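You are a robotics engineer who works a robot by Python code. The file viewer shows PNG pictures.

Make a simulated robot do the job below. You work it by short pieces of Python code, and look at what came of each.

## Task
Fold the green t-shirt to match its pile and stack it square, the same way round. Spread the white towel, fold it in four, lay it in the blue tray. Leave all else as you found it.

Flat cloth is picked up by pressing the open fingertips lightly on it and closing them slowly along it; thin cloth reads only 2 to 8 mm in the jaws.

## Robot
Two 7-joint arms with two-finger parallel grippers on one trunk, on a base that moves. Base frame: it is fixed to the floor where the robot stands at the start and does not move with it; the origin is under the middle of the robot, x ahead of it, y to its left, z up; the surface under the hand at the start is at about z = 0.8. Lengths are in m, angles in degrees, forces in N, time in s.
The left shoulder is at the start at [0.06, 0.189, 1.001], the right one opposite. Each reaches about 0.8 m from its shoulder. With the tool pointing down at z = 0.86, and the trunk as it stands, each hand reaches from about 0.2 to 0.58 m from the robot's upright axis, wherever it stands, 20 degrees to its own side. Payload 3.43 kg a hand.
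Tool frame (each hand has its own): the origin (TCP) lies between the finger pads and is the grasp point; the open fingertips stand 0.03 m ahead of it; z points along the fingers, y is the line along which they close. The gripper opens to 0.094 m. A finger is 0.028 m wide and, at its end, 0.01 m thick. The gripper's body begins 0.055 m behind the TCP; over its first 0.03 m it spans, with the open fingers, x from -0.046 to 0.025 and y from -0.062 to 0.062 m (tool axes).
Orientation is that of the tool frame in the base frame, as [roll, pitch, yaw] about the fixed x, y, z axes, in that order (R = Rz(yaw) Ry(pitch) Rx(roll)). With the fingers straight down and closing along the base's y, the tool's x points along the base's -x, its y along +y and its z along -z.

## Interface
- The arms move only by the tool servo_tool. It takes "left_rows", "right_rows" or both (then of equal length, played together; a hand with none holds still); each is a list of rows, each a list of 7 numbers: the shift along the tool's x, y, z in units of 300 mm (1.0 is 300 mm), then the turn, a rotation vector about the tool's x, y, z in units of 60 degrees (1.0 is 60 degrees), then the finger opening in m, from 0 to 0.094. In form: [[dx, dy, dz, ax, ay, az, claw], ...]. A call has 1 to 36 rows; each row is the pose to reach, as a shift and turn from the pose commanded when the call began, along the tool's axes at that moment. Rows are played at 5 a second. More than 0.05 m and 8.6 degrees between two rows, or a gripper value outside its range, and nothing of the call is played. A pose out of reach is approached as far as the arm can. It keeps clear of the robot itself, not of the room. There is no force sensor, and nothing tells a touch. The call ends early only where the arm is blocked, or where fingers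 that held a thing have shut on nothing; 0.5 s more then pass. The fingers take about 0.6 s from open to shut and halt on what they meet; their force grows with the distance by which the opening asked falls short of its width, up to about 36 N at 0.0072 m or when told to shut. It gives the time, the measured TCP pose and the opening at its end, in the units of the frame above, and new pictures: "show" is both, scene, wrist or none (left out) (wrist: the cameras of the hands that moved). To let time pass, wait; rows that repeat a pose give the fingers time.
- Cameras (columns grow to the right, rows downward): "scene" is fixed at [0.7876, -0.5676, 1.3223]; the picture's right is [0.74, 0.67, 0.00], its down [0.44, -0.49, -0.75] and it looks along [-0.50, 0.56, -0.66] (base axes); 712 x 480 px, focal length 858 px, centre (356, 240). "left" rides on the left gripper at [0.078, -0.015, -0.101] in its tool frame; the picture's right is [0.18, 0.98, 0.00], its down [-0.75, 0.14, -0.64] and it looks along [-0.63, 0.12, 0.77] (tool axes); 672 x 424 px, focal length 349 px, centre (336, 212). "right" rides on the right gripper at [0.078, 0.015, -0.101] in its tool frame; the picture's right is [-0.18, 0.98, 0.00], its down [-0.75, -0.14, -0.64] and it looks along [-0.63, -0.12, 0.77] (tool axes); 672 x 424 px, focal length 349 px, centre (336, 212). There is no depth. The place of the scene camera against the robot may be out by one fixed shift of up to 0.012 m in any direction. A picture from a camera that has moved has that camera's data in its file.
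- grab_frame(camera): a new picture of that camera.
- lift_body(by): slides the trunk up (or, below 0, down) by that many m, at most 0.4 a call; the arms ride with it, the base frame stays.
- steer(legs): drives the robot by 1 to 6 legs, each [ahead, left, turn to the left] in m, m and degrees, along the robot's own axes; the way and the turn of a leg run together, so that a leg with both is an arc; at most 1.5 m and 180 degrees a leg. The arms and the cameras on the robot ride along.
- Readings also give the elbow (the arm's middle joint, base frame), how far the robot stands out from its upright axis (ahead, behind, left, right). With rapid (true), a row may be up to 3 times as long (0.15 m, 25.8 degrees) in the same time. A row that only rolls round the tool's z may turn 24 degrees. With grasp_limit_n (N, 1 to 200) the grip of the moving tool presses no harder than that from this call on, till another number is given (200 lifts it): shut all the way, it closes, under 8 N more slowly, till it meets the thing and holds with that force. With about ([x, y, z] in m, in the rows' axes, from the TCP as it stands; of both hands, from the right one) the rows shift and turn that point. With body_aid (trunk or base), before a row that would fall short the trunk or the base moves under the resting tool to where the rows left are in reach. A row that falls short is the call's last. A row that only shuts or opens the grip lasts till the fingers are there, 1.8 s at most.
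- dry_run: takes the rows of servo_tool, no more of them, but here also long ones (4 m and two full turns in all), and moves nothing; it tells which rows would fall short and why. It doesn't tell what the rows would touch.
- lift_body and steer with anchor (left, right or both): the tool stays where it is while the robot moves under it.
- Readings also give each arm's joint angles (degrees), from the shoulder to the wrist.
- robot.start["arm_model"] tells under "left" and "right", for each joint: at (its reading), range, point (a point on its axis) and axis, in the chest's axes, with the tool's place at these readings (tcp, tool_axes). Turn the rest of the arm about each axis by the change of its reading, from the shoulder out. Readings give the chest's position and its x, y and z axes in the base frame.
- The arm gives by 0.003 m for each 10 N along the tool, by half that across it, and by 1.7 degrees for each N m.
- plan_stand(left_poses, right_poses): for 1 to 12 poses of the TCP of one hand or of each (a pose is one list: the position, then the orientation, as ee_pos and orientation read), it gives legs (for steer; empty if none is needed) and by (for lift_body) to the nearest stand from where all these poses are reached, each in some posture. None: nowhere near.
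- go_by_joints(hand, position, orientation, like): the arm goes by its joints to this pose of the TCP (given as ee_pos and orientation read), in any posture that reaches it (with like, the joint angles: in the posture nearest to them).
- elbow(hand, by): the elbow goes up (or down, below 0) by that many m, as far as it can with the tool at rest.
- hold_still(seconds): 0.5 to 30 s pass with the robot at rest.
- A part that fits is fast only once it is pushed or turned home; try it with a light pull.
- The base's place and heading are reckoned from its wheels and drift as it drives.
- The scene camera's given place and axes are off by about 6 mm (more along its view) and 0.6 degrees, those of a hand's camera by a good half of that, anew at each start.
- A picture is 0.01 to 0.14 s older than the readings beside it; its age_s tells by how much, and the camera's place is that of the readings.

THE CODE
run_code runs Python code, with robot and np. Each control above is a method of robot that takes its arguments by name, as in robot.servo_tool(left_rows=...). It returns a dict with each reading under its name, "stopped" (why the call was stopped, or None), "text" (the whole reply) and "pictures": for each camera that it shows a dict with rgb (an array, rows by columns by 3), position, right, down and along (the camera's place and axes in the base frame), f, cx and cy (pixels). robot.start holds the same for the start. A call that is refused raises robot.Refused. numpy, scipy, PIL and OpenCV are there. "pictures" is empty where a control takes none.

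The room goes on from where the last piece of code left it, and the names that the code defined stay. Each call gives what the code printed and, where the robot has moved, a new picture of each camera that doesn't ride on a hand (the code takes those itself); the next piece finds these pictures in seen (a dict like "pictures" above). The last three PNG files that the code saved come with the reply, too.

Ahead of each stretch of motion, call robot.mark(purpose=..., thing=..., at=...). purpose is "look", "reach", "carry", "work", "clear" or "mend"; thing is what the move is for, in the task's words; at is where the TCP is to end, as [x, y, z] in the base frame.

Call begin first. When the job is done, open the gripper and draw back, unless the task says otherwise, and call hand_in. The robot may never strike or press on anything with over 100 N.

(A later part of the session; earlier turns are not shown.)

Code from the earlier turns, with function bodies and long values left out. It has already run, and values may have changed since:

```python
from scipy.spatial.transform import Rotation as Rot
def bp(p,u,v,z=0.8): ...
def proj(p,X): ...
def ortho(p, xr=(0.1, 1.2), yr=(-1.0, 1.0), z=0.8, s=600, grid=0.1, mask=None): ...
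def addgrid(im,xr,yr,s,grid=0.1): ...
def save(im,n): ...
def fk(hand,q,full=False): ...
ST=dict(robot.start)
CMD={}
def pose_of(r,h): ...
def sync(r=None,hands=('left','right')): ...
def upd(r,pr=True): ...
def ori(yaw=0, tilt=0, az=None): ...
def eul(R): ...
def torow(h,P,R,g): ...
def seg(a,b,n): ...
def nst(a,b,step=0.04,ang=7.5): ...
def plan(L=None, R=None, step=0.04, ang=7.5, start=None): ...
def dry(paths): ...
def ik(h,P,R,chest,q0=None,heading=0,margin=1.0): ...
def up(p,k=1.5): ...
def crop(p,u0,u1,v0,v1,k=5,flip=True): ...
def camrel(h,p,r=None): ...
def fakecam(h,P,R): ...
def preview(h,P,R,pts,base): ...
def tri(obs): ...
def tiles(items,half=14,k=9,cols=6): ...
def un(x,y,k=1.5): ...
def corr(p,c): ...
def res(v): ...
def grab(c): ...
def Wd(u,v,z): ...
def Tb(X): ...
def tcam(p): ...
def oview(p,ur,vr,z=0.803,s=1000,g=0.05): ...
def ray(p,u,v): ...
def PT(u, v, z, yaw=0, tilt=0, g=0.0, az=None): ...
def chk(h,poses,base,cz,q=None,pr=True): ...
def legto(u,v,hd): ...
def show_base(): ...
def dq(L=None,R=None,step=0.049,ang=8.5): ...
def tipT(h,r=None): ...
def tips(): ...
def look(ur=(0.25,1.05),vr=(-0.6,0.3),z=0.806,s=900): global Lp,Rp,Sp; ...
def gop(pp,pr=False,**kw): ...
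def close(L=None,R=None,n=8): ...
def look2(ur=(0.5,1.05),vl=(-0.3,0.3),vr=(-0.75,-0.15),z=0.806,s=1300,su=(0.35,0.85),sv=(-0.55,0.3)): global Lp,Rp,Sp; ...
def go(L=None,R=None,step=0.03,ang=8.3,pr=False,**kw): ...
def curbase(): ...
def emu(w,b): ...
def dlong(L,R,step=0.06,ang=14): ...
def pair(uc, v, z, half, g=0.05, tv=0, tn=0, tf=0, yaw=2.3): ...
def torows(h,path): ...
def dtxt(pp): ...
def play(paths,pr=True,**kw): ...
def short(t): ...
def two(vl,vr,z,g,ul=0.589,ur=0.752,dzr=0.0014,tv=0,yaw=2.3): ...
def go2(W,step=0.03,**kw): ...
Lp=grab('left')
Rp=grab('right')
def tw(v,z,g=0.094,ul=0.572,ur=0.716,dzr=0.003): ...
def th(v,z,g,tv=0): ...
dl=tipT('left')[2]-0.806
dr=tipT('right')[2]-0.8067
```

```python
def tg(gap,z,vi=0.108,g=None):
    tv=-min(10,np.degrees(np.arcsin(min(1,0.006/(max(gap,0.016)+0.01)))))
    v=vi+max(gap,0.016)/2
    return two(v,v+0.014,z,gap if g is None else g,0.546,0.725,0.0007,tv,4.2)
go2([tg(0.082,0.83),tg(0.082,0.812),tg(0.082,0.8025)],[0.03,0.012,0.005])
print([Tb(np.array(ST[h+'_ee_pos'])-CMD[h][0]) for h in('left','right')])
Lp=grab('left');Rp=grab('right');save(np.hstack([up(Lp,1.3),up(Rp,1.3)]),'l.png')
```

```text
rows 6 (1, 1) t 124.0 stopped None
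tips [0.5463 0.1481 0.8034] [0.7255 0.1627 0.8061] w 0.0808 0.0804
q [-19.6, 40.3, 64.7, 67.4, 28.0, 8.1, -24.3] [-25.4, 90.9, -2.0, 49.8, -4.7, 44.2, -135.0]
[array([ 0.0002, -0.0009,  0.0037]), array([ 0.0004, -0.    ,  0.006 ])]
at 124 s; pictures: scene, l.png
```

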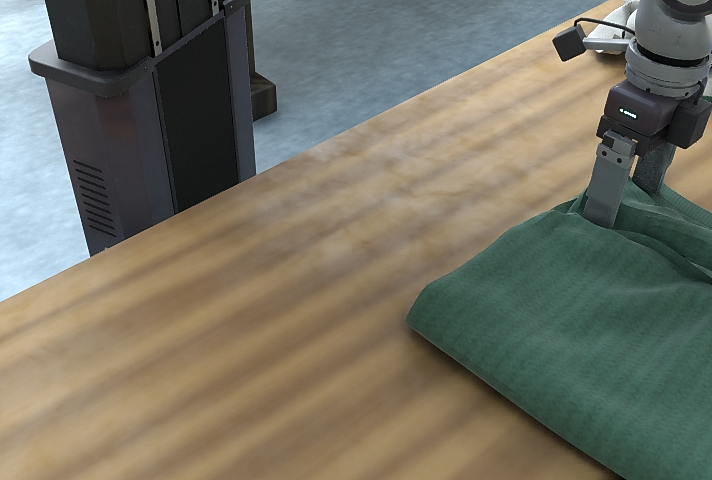

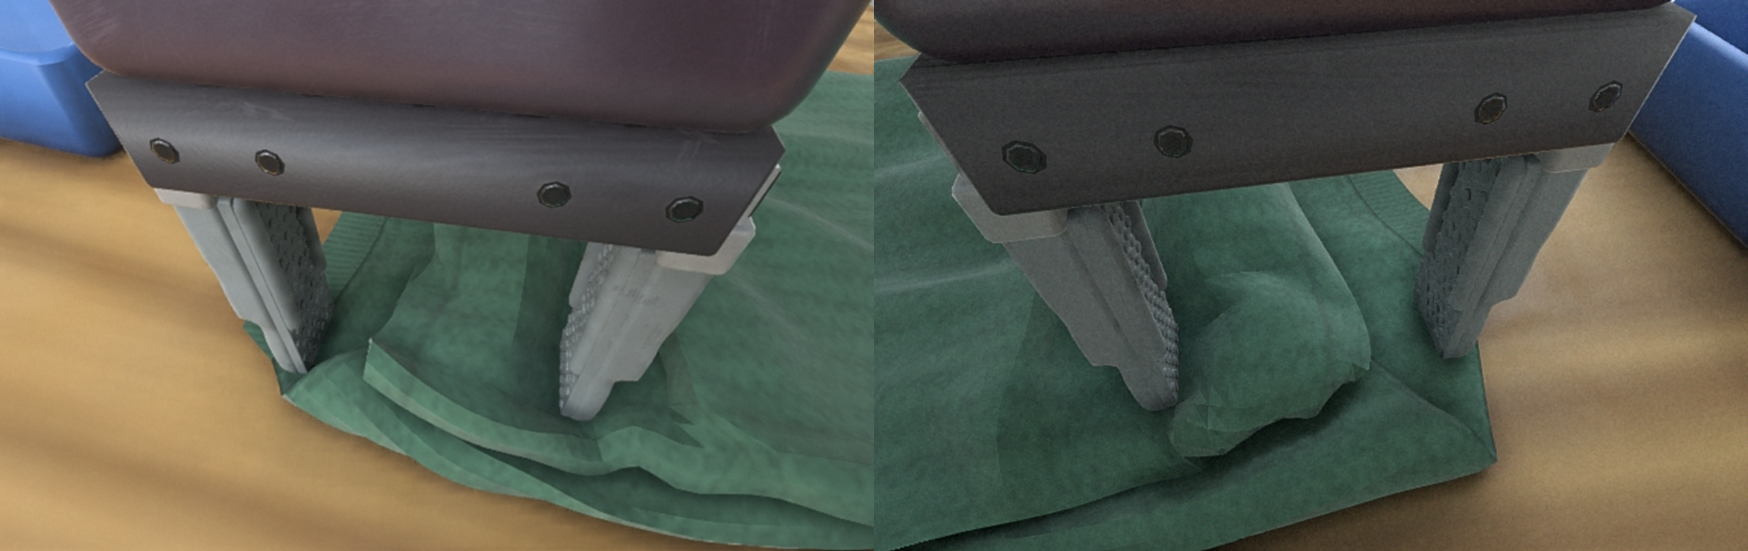

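```python
def tg2(gap,g=None,vi=0.108):
    o=[]
    for h,dz,z,u,dv,yaw in(('l',0.0068,0.8032,0.546,0,4.2),('r',0.009,0.8045,0.725,0.014,184.2)):
        G=max(gap,0.016)
        tv=-min(12,np.degrees(np.arcsin(min(1,dz/(G+0.01)))))
        zc=z-dz/2+(G+0.01)/2*np.sin(np.radians(-tv))
        o.append(PT(u,vi+dv+G/2,zc,yaw,tv,gap if g is None else g,94.2))
    return o
W=[tg2(g) for g in(0.081,0.074,0.066,0.058,0.05,0.042,0.034,0.026,0.018,0.008,0.0,0.0)]
pp={'left':[w[0] for w in W],'right':[w[1] for w in W]}
t=dtxt(pp);print(t)
if 'every' in t:
    play(pp,False);tips()
    def th2(v,z,tv=0,uc=0.6355): return two(v,v+0.014,z,0.0,uc-0.0895,uc+0.0895,0.0,tv,4.2)
    go2([th2(0.108,0.86,-8)],0.018)
    Lp=grab('left');Rp=grab('right');save(np.hstack([up(Lp,1.3),up(Rp,1.3)]),'l.png')
```

```text
every row is in reach
tips [0.5479 0.117  0.8059] [0.7259 0.1332 0.8103] w 0.011 0.0128
rows 4 (1, 1) t 133.0 stopped None
tips [0.5461 0.1066 0.8589] [0.7249 0.1208 0.8597] w 0.0104 0.011
q [-24.2, 24.7, 72.0, 70.4, 34.4, 14.0, -25.3] [-23.5, 75.5, 3.1, 66.0, -9.6, 40.8, -132.9]
at 133 s; pictures: scene, l.png
```

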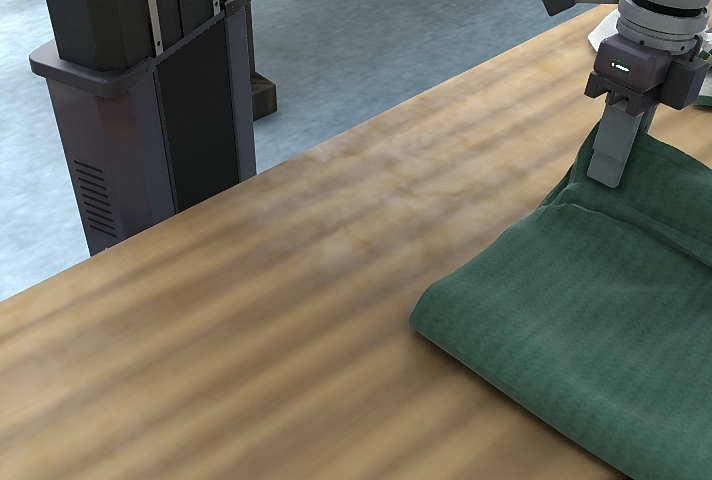

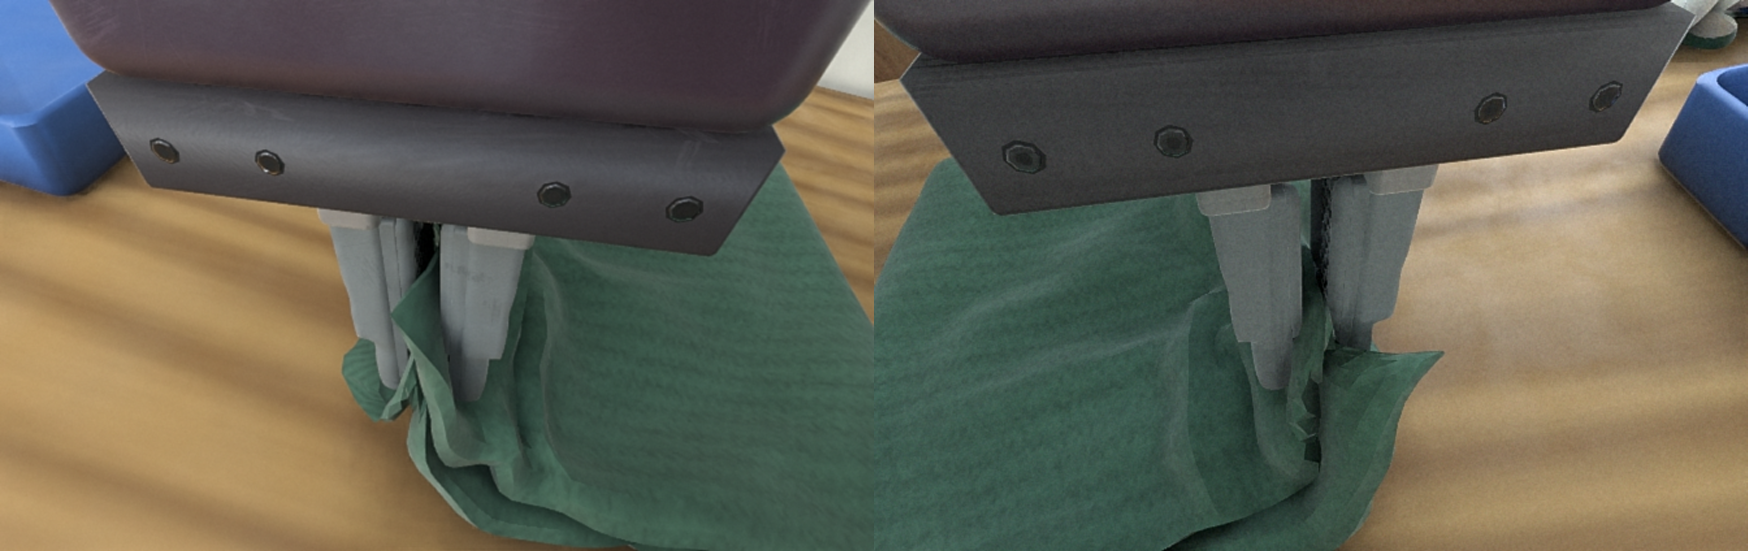

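```python
HALF=0.0898
def pr_(uc,v,z,yaw,tv=0,g=0.0):
    # yaw: heading of the line from the left hand to the right hand; tv: fingers lean toward table +v
    d=np.array([np.cos(np.radians(yaw)),np.sin(np.radians(yaw))])*HALF
    return PT(uc-d[0],v-d[1],z,yaw,tv,g,90),PT(uc+d[0],v+d[1],z,yaw+180,tv,g,90)
c=curbase();print(c)
def turn(c0,c1,y0,y1,n):
    return [pr_(*(np.array(c0)+(np.array(c1)-np.array(c0))*k/n),y0+(y1-y0)*k/n) for k in range(1,n+1)]
W0=[pr_(0.64,0.06,0.94,4.2,-3),pr_(0.645,0.01,1.0,4.2)]
b1=(c[0],c[1],c[2],1.39)
for b2 in [(0.25,-0.72,-25,1.39),(0.25,-0.74,-25,1.39),(0.25,-0.72,-28,1.39)]:
    # pose at the pile, as seen from the present stand
    dh=b2[2]-b1[2]
    rel=Rot.from_euler('z',-dh,degrees=True).as_matrix()[:2,:2]@(np.array([0.738,-0.88])-np.array(b2[:2]))+np.array(b1[:2])
    W1=turn((0.645,0.01,1.13),(rel[0],rel[1],1.13),4.2,-180-dh,10)
    W2=[pr_(0.738,-0.925,1.09,-180,-12),pr_(0.738,-0.80,0.98,-180,-12),pr_(0.738,-0.675,0.865,-180,-15)]
    i,t=dlong([w[0] for w in W0]+emu([w[0] for w in W1],b1)+emu([w[0] for w in W2],b2),[w[1] for w in W0]+emu([w[1] for w in W1],b1)+emu([w[1] for w in W2],b2));print(b2,rel,i,short(t))
```

```text
(np.float64(0.23346711268373568), np.float64(-0.039209020583532254), 20.1, 1.2573)
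(0.25, -0.72, -25, 1.39) [0.6913 0.1935] [2, 4, 5, 6, 7, 8, 9, 10, 11, 12, 13, 14, 15, 18, 21] left hand : row 19, 20, 21 (row 19: joint 4, 7 at its end ; short by 0.012 m and 1.0 degrees) | right hand : row 21 (row 21: the arm would meet the robot's body; short by 0.038 m and 1.0 degrees)
(0.25, -0.74, -25, 1.39) [0.6771 0.2076] [2, 4, 5, 6, 7, 8, 9, 10, 11, 12, 13, 14, 15, 18, 21] left hand : row 19, 20, 21 (row 19: joint 4, 7 at its end ; short by 0.031 m and 2.0 degrees) | right hand : row 21 (row 21: the arm would meet the robot's body; short by 0.055 m and 1.0 degrees)
(0.25, -0.72, -28, 1.39) [0.6785 0.2172] [2, 4, 5, 6, 7, 8, 9, 10, 11, 12, 13, 14, 15, 18, 21] left hand : row 19, 20, 21 (row 19: joint 4, 7 at its end ; short by 0.021 m and 1.0 degrees) | right hand : row 21 (row 21: the arm would meet the robot's body; short by 0.048 m and 1.0 degrees)
at 133 s; pictures: scene
```

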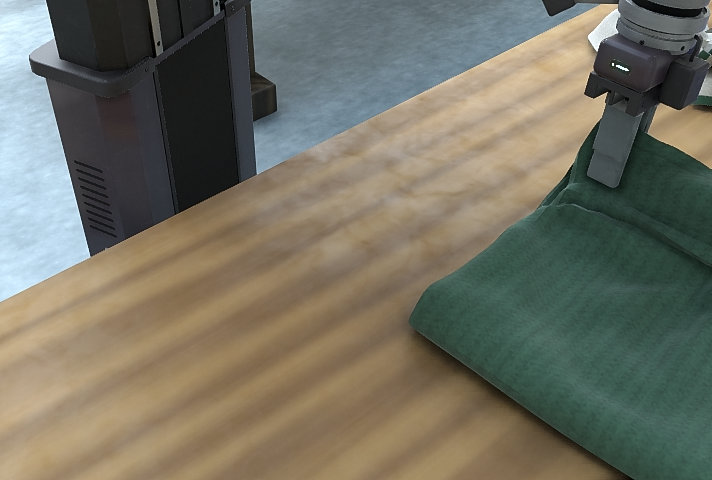

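```python
res_=[]
for b2,t0,t1 in [((0.25,-0.70,-25,1.36),-18,0),((0.25,-0.67,-25,1.36),-22,0),((0.255,-0.68,-20,1.36),-22,0),((0.25,-0.64,-25,1.36),-28,-8),((0.25,-0.66,-30,1.36),-22,-5),((0.25,-0.62,-30,1.34),-28,-8)]:
    b1=(c[0],c[1],c[2],b2[3]);dh=b2[2]-b1[2]
    rel=Rot.from_euler('z',-dh,degrees=True).as_matrix()[:2,:2]@(np.array([0.738,-0.84])-np.array(b2[:2]))+np.array(b1[:2])
    W1=turn((0.645,0.01,1.12),(rel[0],rel[1],1.12),4.2,-180-dh,10)
    W2=[pr_(0.738,-0.925,1.09,-180,t0),pr_(0.738,-0.80,0.98,-180,(t0+t1)/2),pr_(0.738,-0.675,0.865,-180,t1),pr_(0.738,-0.63,0.85,-180,0)]
    i,t=dlong([w[0] for w in W0]+emu([w[0] for w in W1],b1)+emu([w[0] for w in W2],b2),[w[1] for w in W0]+emu([w[1] for w in W1],b1)+emu([w[1] for w in W2],b2));print(b2,t0,t1,i[-5:],short(t))
```

```text
(0.25, -0.7, -25, 1.36) -18 0 [14, 16, 19, 22, 23] every row is in reach
(0.25, -0.67, -25, 1.36) -22 0 [14, 16, 19, 22, 23] every row is in reach
(0.255, -0.68, -20, 1.36) -22 0 [24, 26, 29, 32, 33] left hand : row 24 (row 24: joint 6 at its end ; short by 0.007 m and 4.0 degrees)
(0.25, -0.64, -25, 1.36) -28 -8 [14, 16, 19, 22, 23] left hand : row 14, 15 (row 14: joint 6 at its end ; short by 0.018 m and 10.0 degrees)
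(0.25, -0.66, -30, 1.36) -22 -5 [14, 16, 19, 22, 23] every row is in reach
(0.25, -0.62, -30, 1.34) -28 -8 [14, 16, 19, 22, 23] left hand : row 14, 15 (row 14: joint 6 at its end ; short by 0.022 m and 12.0 degrees)
at 133 s; pictures: scene
```

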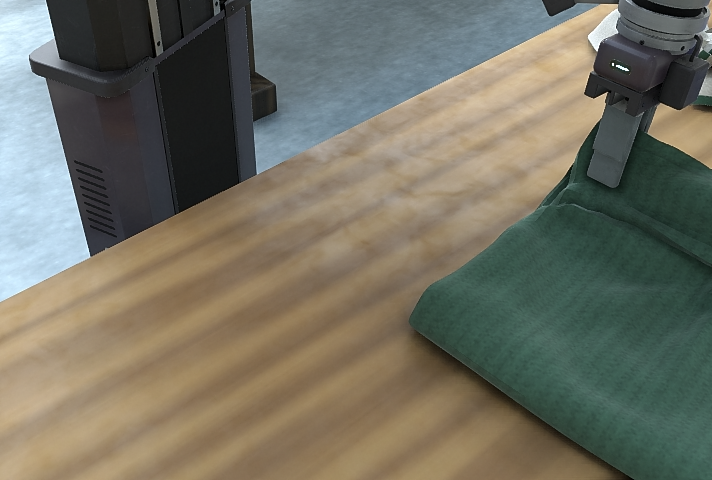

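```python
b2=(0.25,-0.685,-25,1.36);b1=(c[0],c[1],c[2],1.36);dh=b2[2]-b1[2]
rel=Rot.from_euler('z',-dh,degrees=True).as_matrix()[:2,:2]@(np.array([0.66,-0.82])-np.array(b2[:2]))+np.array(b1[:2])
W0=[pr_(0.64,0.06,0.94,4.2,-3),pr_(0.645,0.0,1.02,4.2)]
W1=turn((0.645,0.0,1.123),(rel[0],rel[1],1.123),4.2,-180-dh,10)
W2=[pr_(0.738,-0.925,1.10,-180,-20),pr_(0.738,-0.80,0.98,-180,-10),pr_(0.738,-0.675,0.865,-180,0),pr_(0.738,-0.63,0.85,-180,0)]
i,t=dlong([w[0] for w in W0]+emu([w[0] for w in W1],b1)+emu([w[0] for w in W2],b2),[w[1] for w in W0]+emu([w[1] for w in W1],b1)+emu([w[1] for w in W2],b2));print(rel,i,short(t))
if 'every' in t:
    robot.mark(purpose='carry',thing='folded green t-shirt onto its pile',at=[float(x) for x in Wd(0.828,-0.675,0.895)])
    ok=go2(W0,0.03)
    r=upd(robot.lift_body(by=0.103),False); sync(); tips()
    Lp=grab('left');Rp=grab('right');save(np.hstack([up(Lp,1.3),up(Rp,1.3)]),'l.png')
```

```text
[0.6185 0.1559] [2, 4, 5, 6, 7, 8, 9, 10, 11, 12, 13, 14, 17, 20, 23, 24] every row is in reach
rows 8 (1, 1) t 135.7 stopped None
tips [ 0.5544 -0.0082  1.0196] [0.7346 0.0044 1.0197] w 0.0104 0.0108
q [-47.5, 16.1, 40.3, 92.6, 0.3, 30.7, 31.1] [-7.7, 39.9, 8.0, 98.0, 0.1, 34.1, -156.2]
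tips [ 0.5545 -0.0077  1.1221] [0.7348 0.0053 1.1219] w 0.0104 0.0108
at 138 s; pictures: scene, l.png
```

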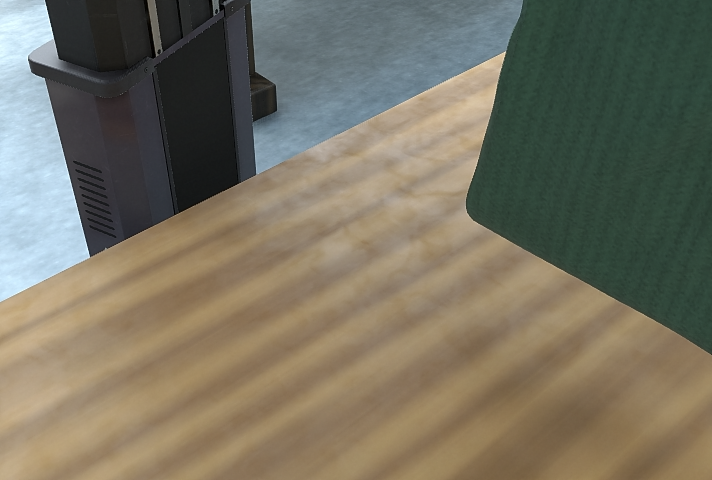

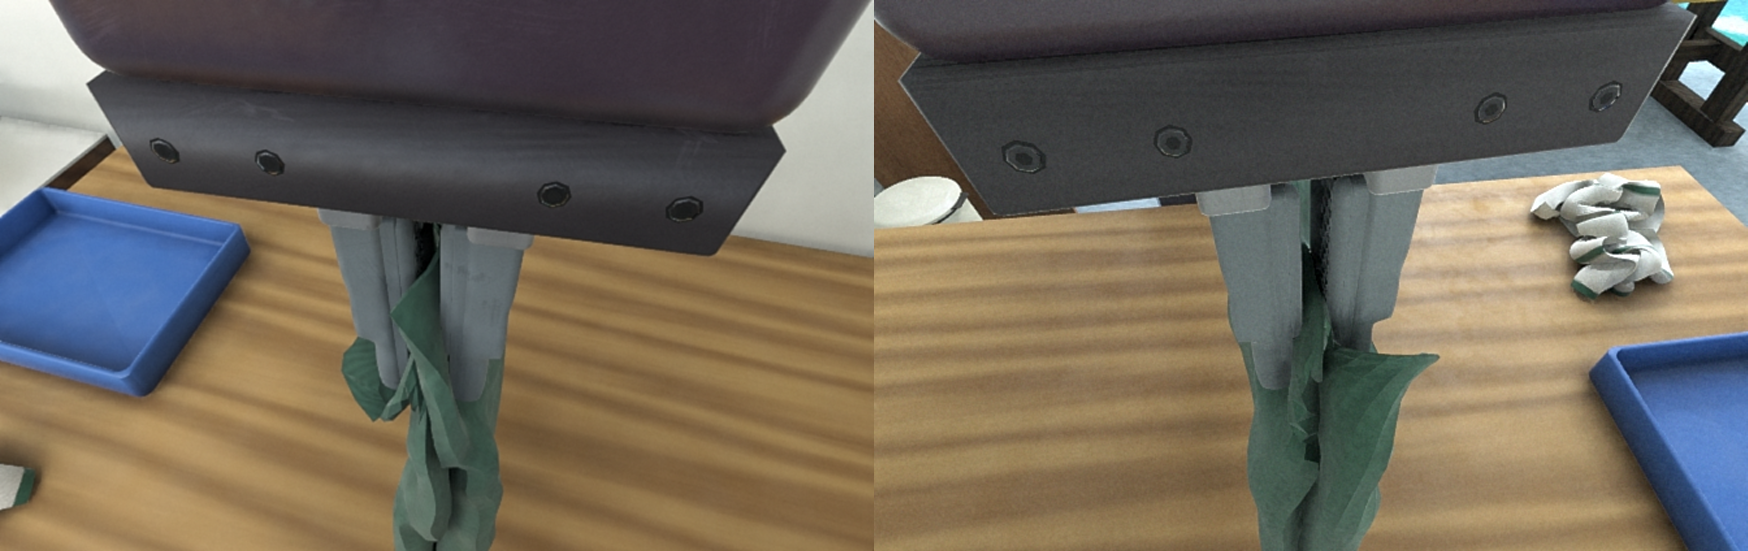

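```python
Sp=grab('scene');LpT,RpT=Lp,Rp
def hit_v(p,x,y,v0):
    o,d=ray(tcam(p),x,y);return o+d*(v0-o[1])/d[1]
print('bottom',hit_v(Sp,476,220,-0.016),hit_v(Sp,600,289,-0.012),hit_v(Sp,711,353,-0.006),'side',hit_v(Sp,467,205,-0.016),hit_v(Sp,515,30,-0.016))
ok=go2(W1,0.03,ang=7.5)
if ok:
    r=upd(robot.steer(legs=[legto(*b2[:3])]),False);print(r['stopped'],r['time']);show_base();sync();tips()
    look2((0.5,1.0),(-1.05,-0.45),(-1.05,-0.45),z=0.835,s=1200,su=None)
```

```text
bottom [ 0.5002 -0.016   0.845 ] [ 0.6267 -0.012   0.8512] [ 0.7208 -0.006   0.8509] side [ 0.4884 -0.016   0.8546] [ 0.5121 -0.016   1.0316]
rows 20 (1, 1) t 144.2 stopped None
tips [0.6826 0.2193 1.1247] [0.5545 0.0927 1.1235] w 0.01 0.0106
q [-13.1, 33.5, 30.1, 72.8, -0.5, 43.6, -141.7] [-35.7, 27.9, 14.7, 114.3, -0.4, 23.0, 11.2]
None 147.8
base in table axes [ 0.25  -0.686  0.   ] -26.5
tips [ 0.7433 -0.8372  1.125 ] [ 0.5636 -0.8317  1.1241] w 0.0102 0.0104
at 148 s; pictures: scene, l.png, o.png
```

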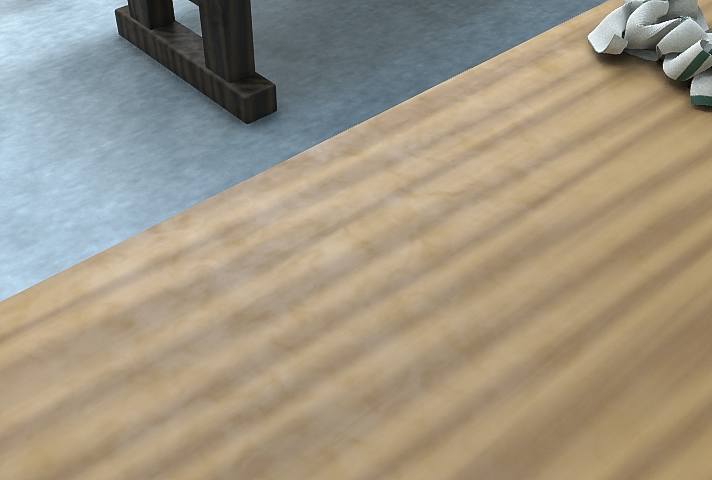

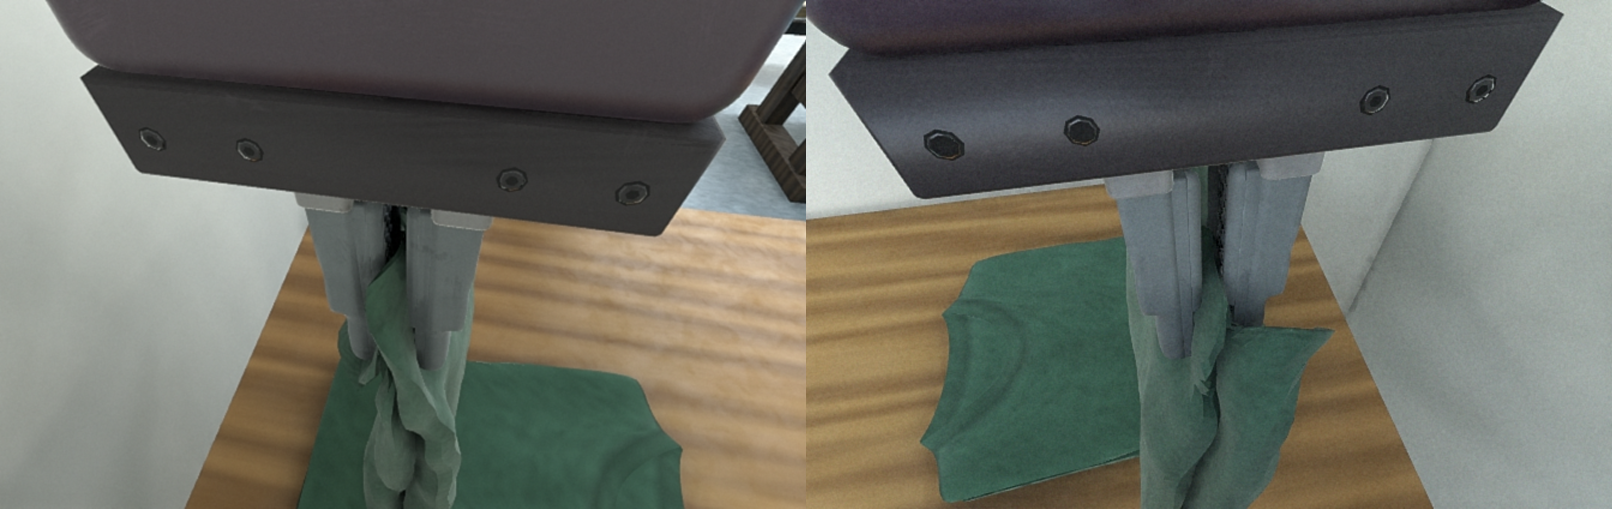

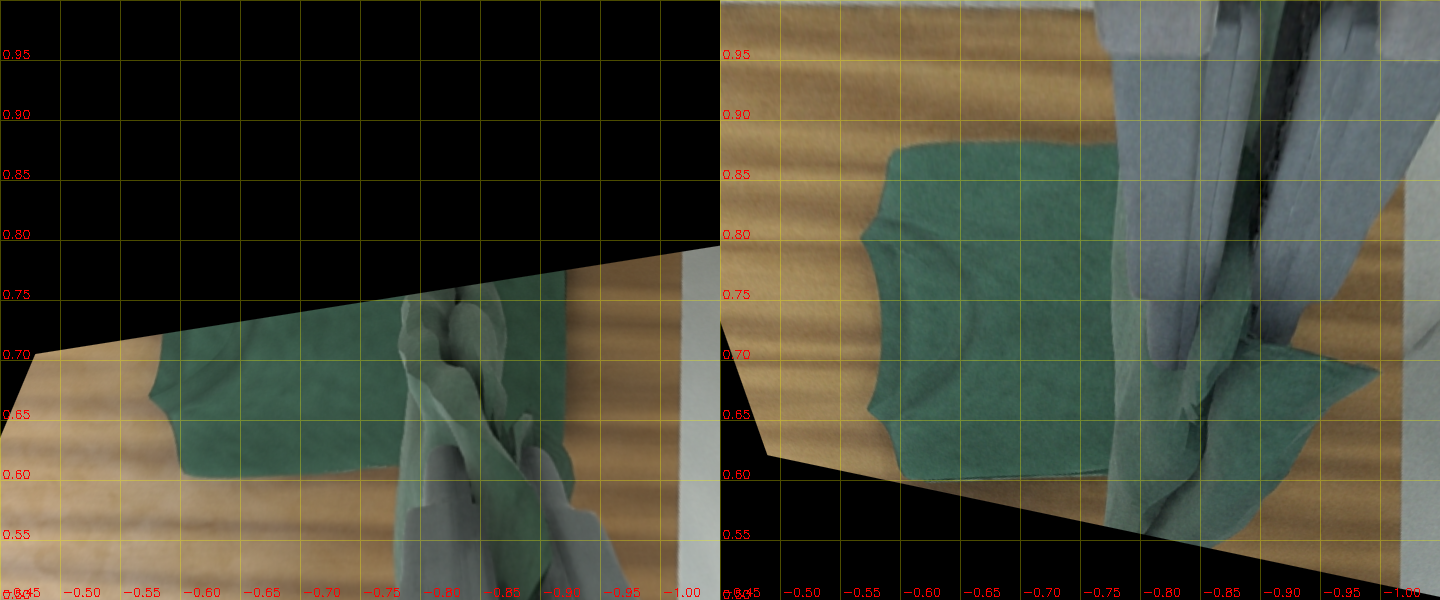

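```python
LpP,RpP=Lp,Rp
tips();show_base()
YW=-179.3
def lay(v,z,tv,g=0.0,uc=0.744): return pr_(uc-0.012*(v+0.74),v,z,YW,tv,g)
W=[lay(-0.93,1.128,-20),lay(-0.90,1.092,-18),lay(-0.80,0.99,-10)]
print(short(dlong([w[0] for w in W+[lay(-0.685,0.868,0)]],[w[1] for w in W+[lay(-0.685,0.868,0)]],0.03,8)[1]))
ok=go2(W,0.022)
if ok: look2((0.5,1.0),(-1.05,-0.45),(-1.05,-0.45),z=0.845,s=1200,su=None)
```

```text
tips [ 0.7433 -0.8372  1.125 ] [ 0.5636 -0.8317  1.1241] w 0.0102 0.0104
base in table axes [ 0.25  -0.686  0.   ] -26.5
every row is in reach
rows 16 (1, 1) t 155.7 stopped None
tips [ 0.8365 -0.7951  0.9887] [ 0.6572 -0.7986  0.9885] w 0.01 0.0104
q [1.1, 59.0, 29.3, 53.2, 16.0, 35.2, -166.8] [-42.5, 60.3, 13.6, 80.2, -19.9, 30.0, 33.2]
at 156 s; pictures: scene, l.png, o.png
```

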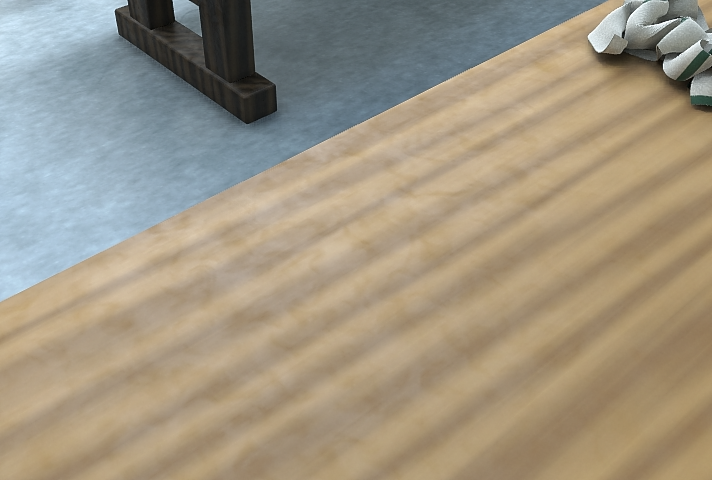

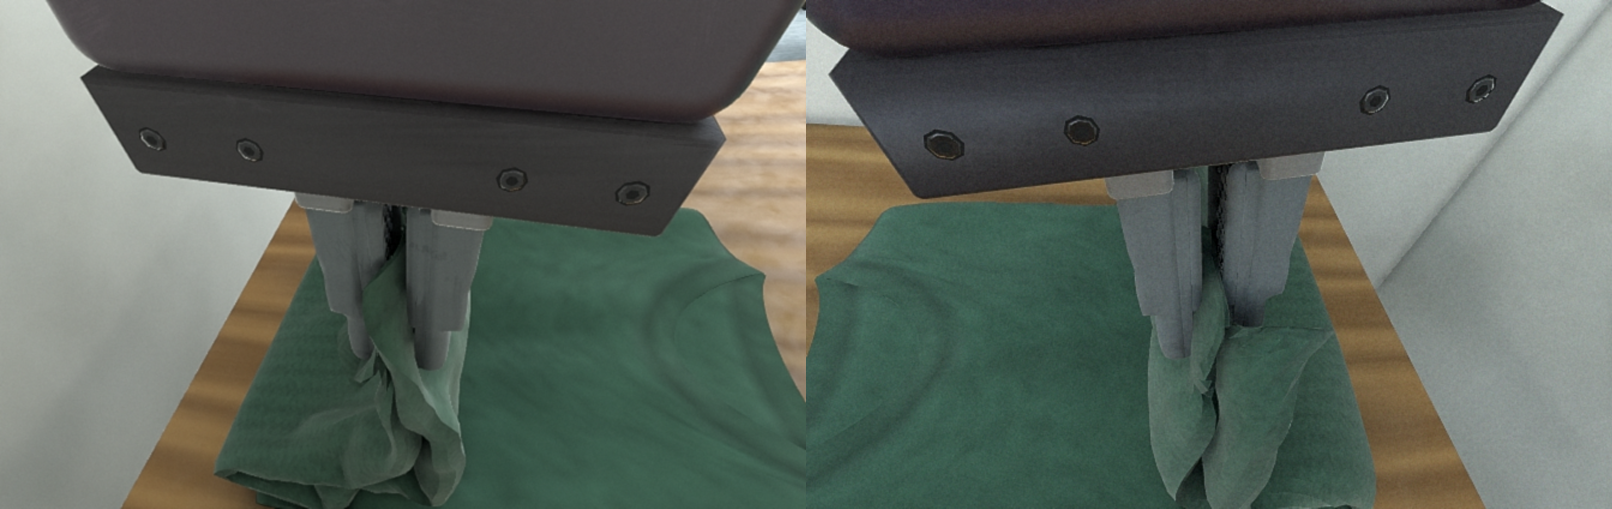

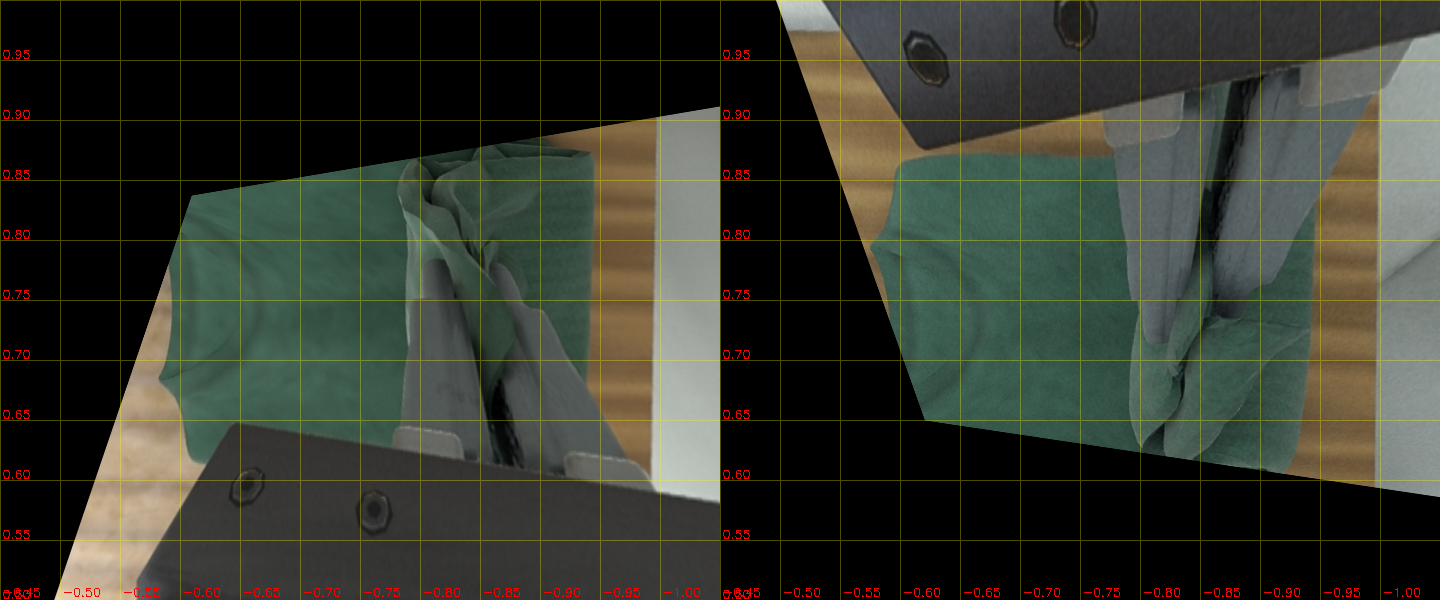

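```python
tips()
ok=go2([lay(-0.725,0.912,-4),lay(-0.682,0.872,0)],0.022)
if ok: look2((0.5,1.0),(-1.05,-0.45),(-1.05,-0.45),z=0.845,s=1200,su=None)
```

```text
tips [ 0.8365 -0.7951  0.9887] [ 0.6572 -0.7986  0.9885] w 0.01 0.0104
rows 8 (1, 1) t 157.8 stopped None
tips [ 0.8346 -0.6777  0.8714] [ 0.6554 -0.6816  0.8713] w 0.0102 0.0104
q [9.6, 75.6, 29.1, 46.1, 0.2, 29.0, -162.6] [-51.5, 85.5, 8.7, 56.8, -0.8, 29.0, 25.0]
at 158 s; pictures: scene, l.png, o.png
```

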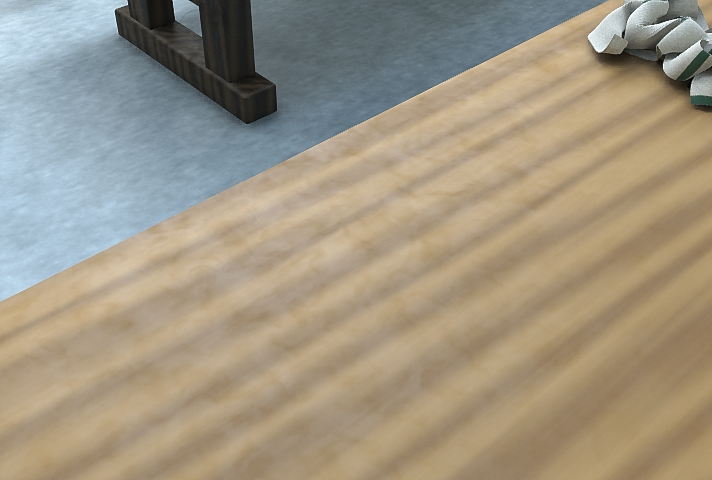

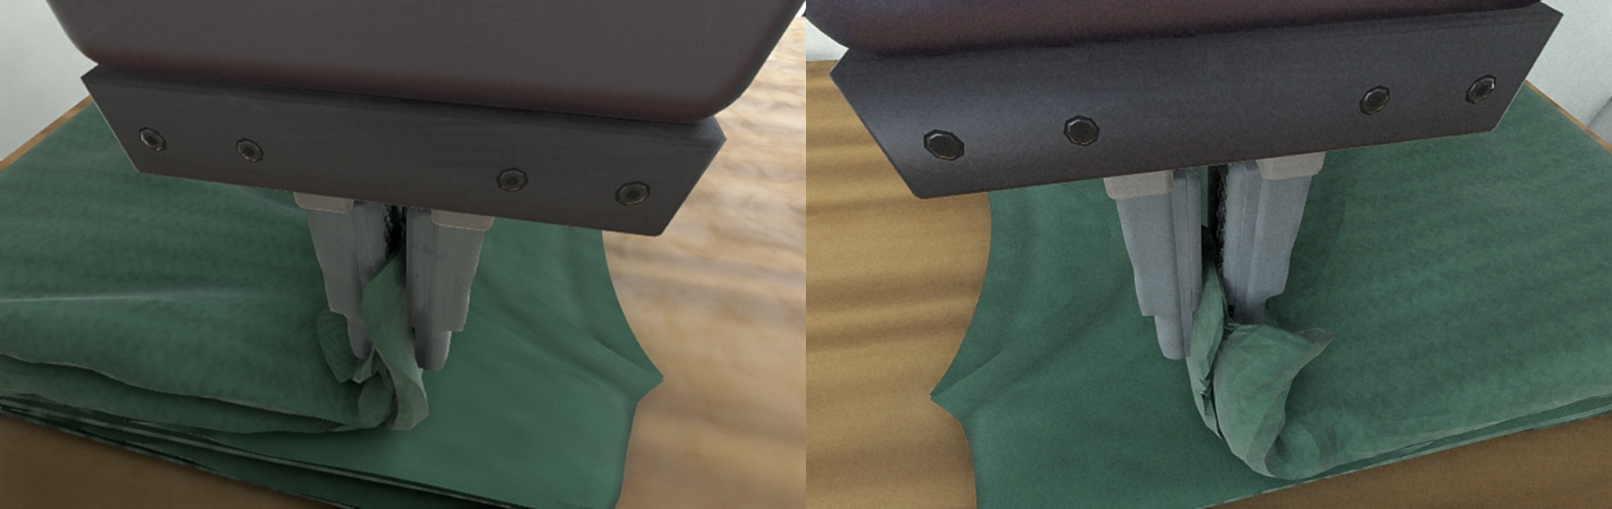

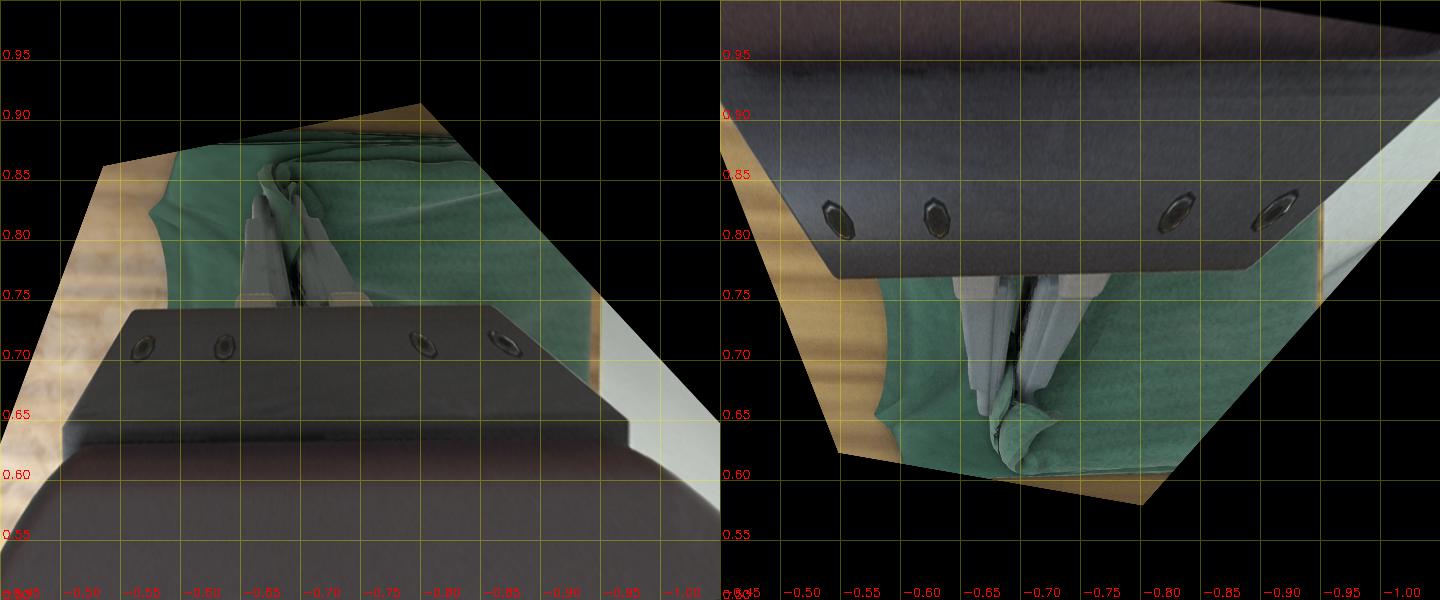

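```python
robot.mark(purpose='clear',thing='folded green t-shirt',at=[float(x) for x in lay(-0.72,0.93,0)[0][0]])
ok=go2([lay(-0.677,0.870,0),lay(-0.668,0.872,0,0.035),lay(-0.662,0.88,0,0.06),lay(-0.668,0.925,0,0.065),lay(-0.72,0.935,0,0.06)],0.025)
if ok: look2((0.55,0.95),(-0.9,-0.5),(-0.9,-0.5),z=0.855,s=1800,su=None)
```

```text
rows 8 (1, 1) t 161.3 stopped None
tips [ 0.8349 -0.7173  0.9349] [ 0.6557 -0.7187  0.9337] w 0.0592 0.0596
q [5.0, 64.8, 30.0, 52.4, 0.0, 32.4, -157.7] [-47.4, 70.3, 13.2, 70.6, -1.0, 25.9, 21.1]
at 161 s; pictures: scene, l.png, o.png
```

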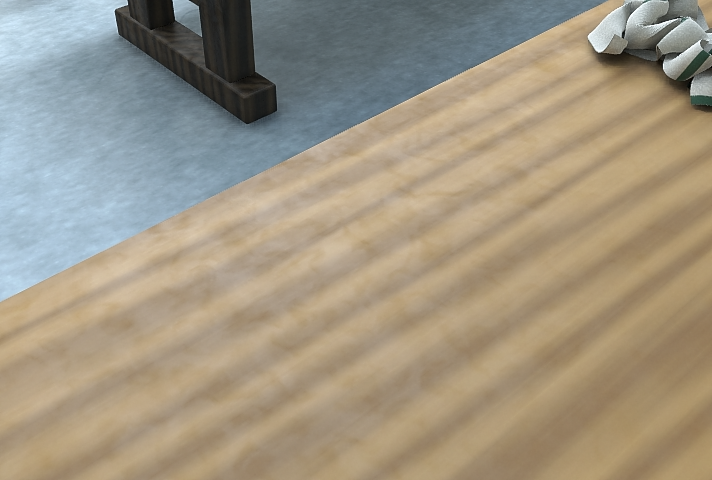

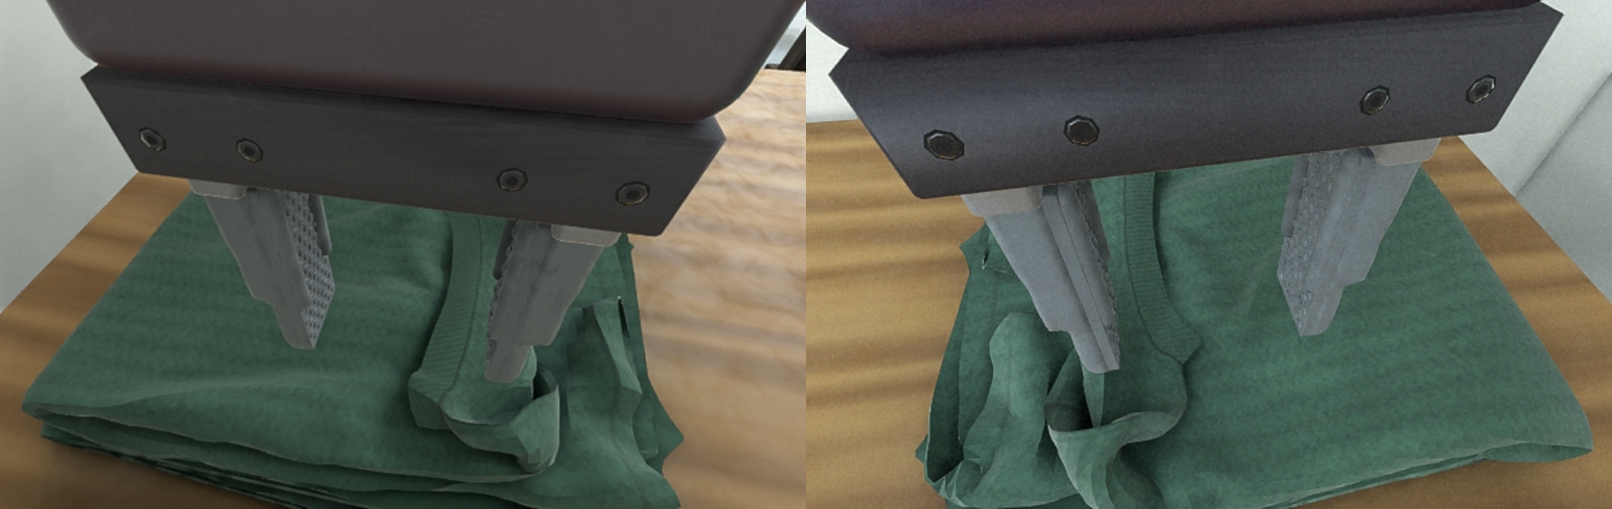

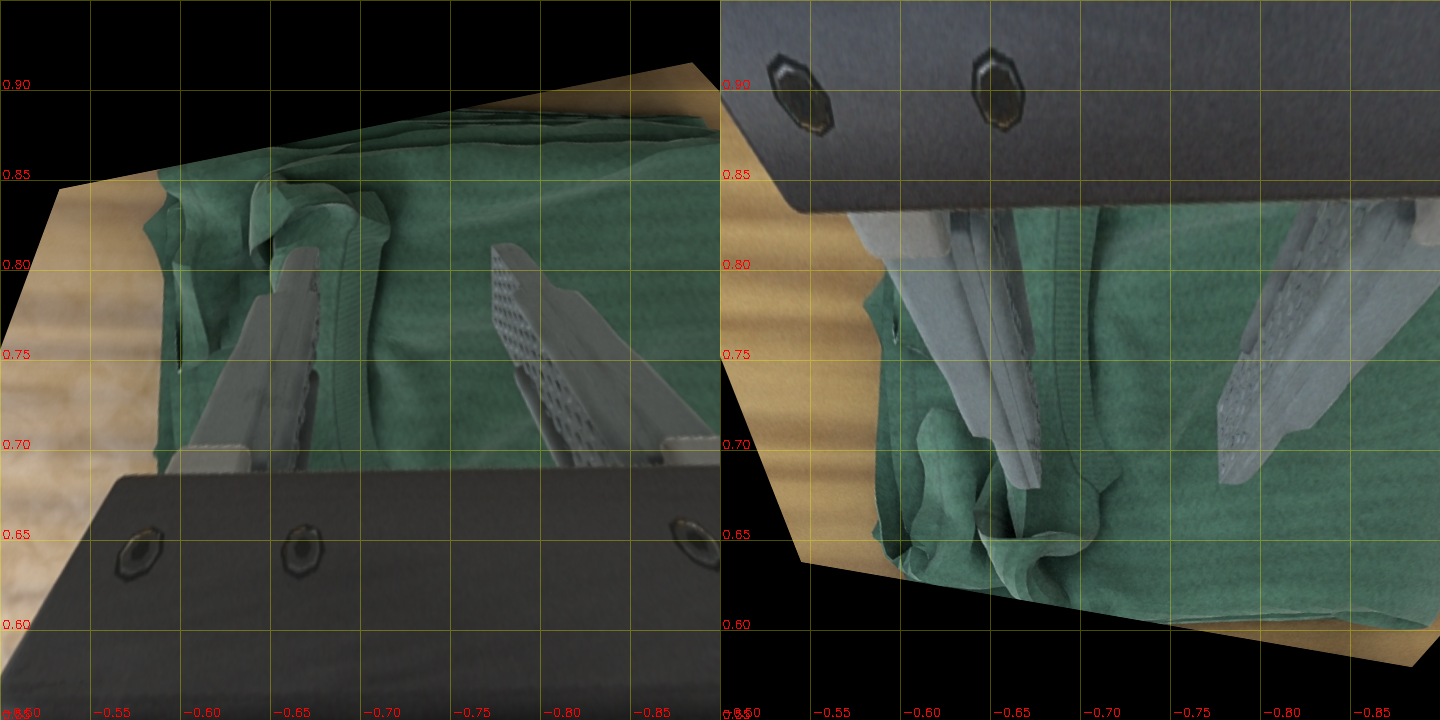

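```python
def br(vr,z,g,yl=0,yr=0):
    v=vr+g/2
    return PT(0.828,v,z,-180+yl,0,g),PT(0.662,v,z+0.001,yr,0,g)
W=[br(-0.742,0.89,0.03),br(-0.738,0.864,0.03),br(-0.66,0.863,0.03,4,0),br(-0.58,0.859,0.03,14,0),br(-0.572,0.90,0.04,22,0)]
t=dlong([w[0] for w in W],[w[1] for w in W],0.02,6);print(short(t[1]))
if 'every' in t[1]:
    robot.mark(purpose='work',thing='folded green t-shirt: brush the collar end flat',at=[float(x) for x in W[3][0][0]])
    ok=go2(W[:3],[0.03,0.02,0.02])
    if ok: look2((0.55,0.95),(-0.9,-0.5),(-0.9,-0.5),z=0.85,s=1800,su=None)
```

```text
right hand : row 12, 13, 14, 15, 16, 17 (row 12: the arm would meet the robot's body; short by 0.014 m and 0.0 degrees)
at 161 s; pictures: scene
```

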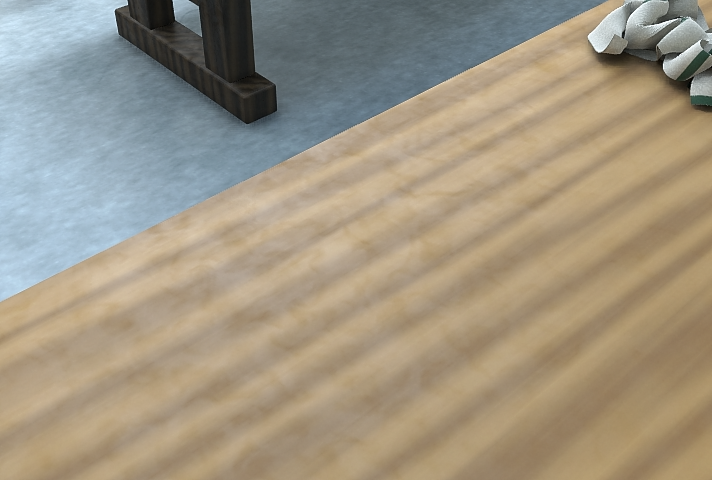

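```python
def br(vr,z,g,tv=0):
    v=vr+g/2; zc=z+(g/2+0.005)*np.sin(np.radians(tv))
    return PT(0.828,v,zc,-180,tv,g,90),PT(0.662,v,zc+0.001,0,tv,g,90)
W=[br(-0.742,0.89,0.03),br(-0.738,0.864,0.03),br(-0.66,0.863,0.03,6),br(-0.58,0.859,0.03,18),br(-0.575,0.90,0.04,20)]
t=dlong([w[0] for w in W],[w[1] for w in W],0.02,6);print(short(t[1]))
if 'every' in t[1]:
    robot.mark(purpose='work',thing='folded green t-shirt: brush the collar end flat',at=[float(x) for x in W[3][0][0]])
    ok=go2(W[:3],[0.03,0.02,0.02])
    if ok: look2((0.55,0.95),(-0.9,-0.5),(-0.9,-0.5),z=0.85,s=1800,su=None)
```

```text
every row is in reach
rows 8 (1, 1) t 163.5 stopped None
tips [ 0.8291 -0.6437  0.8632] [ 0.6632 -0.6432  0.8633] w 0.0304 0.0296
q [10.5, 76.0, 29.6, 46.8, -11.3, 29.7, -154.3] [-52.5, 90.1, 7.0, 49.6, 10.1, 31.3, 17.8]
at 164 s; pictures: scene, l.png, o.png
```

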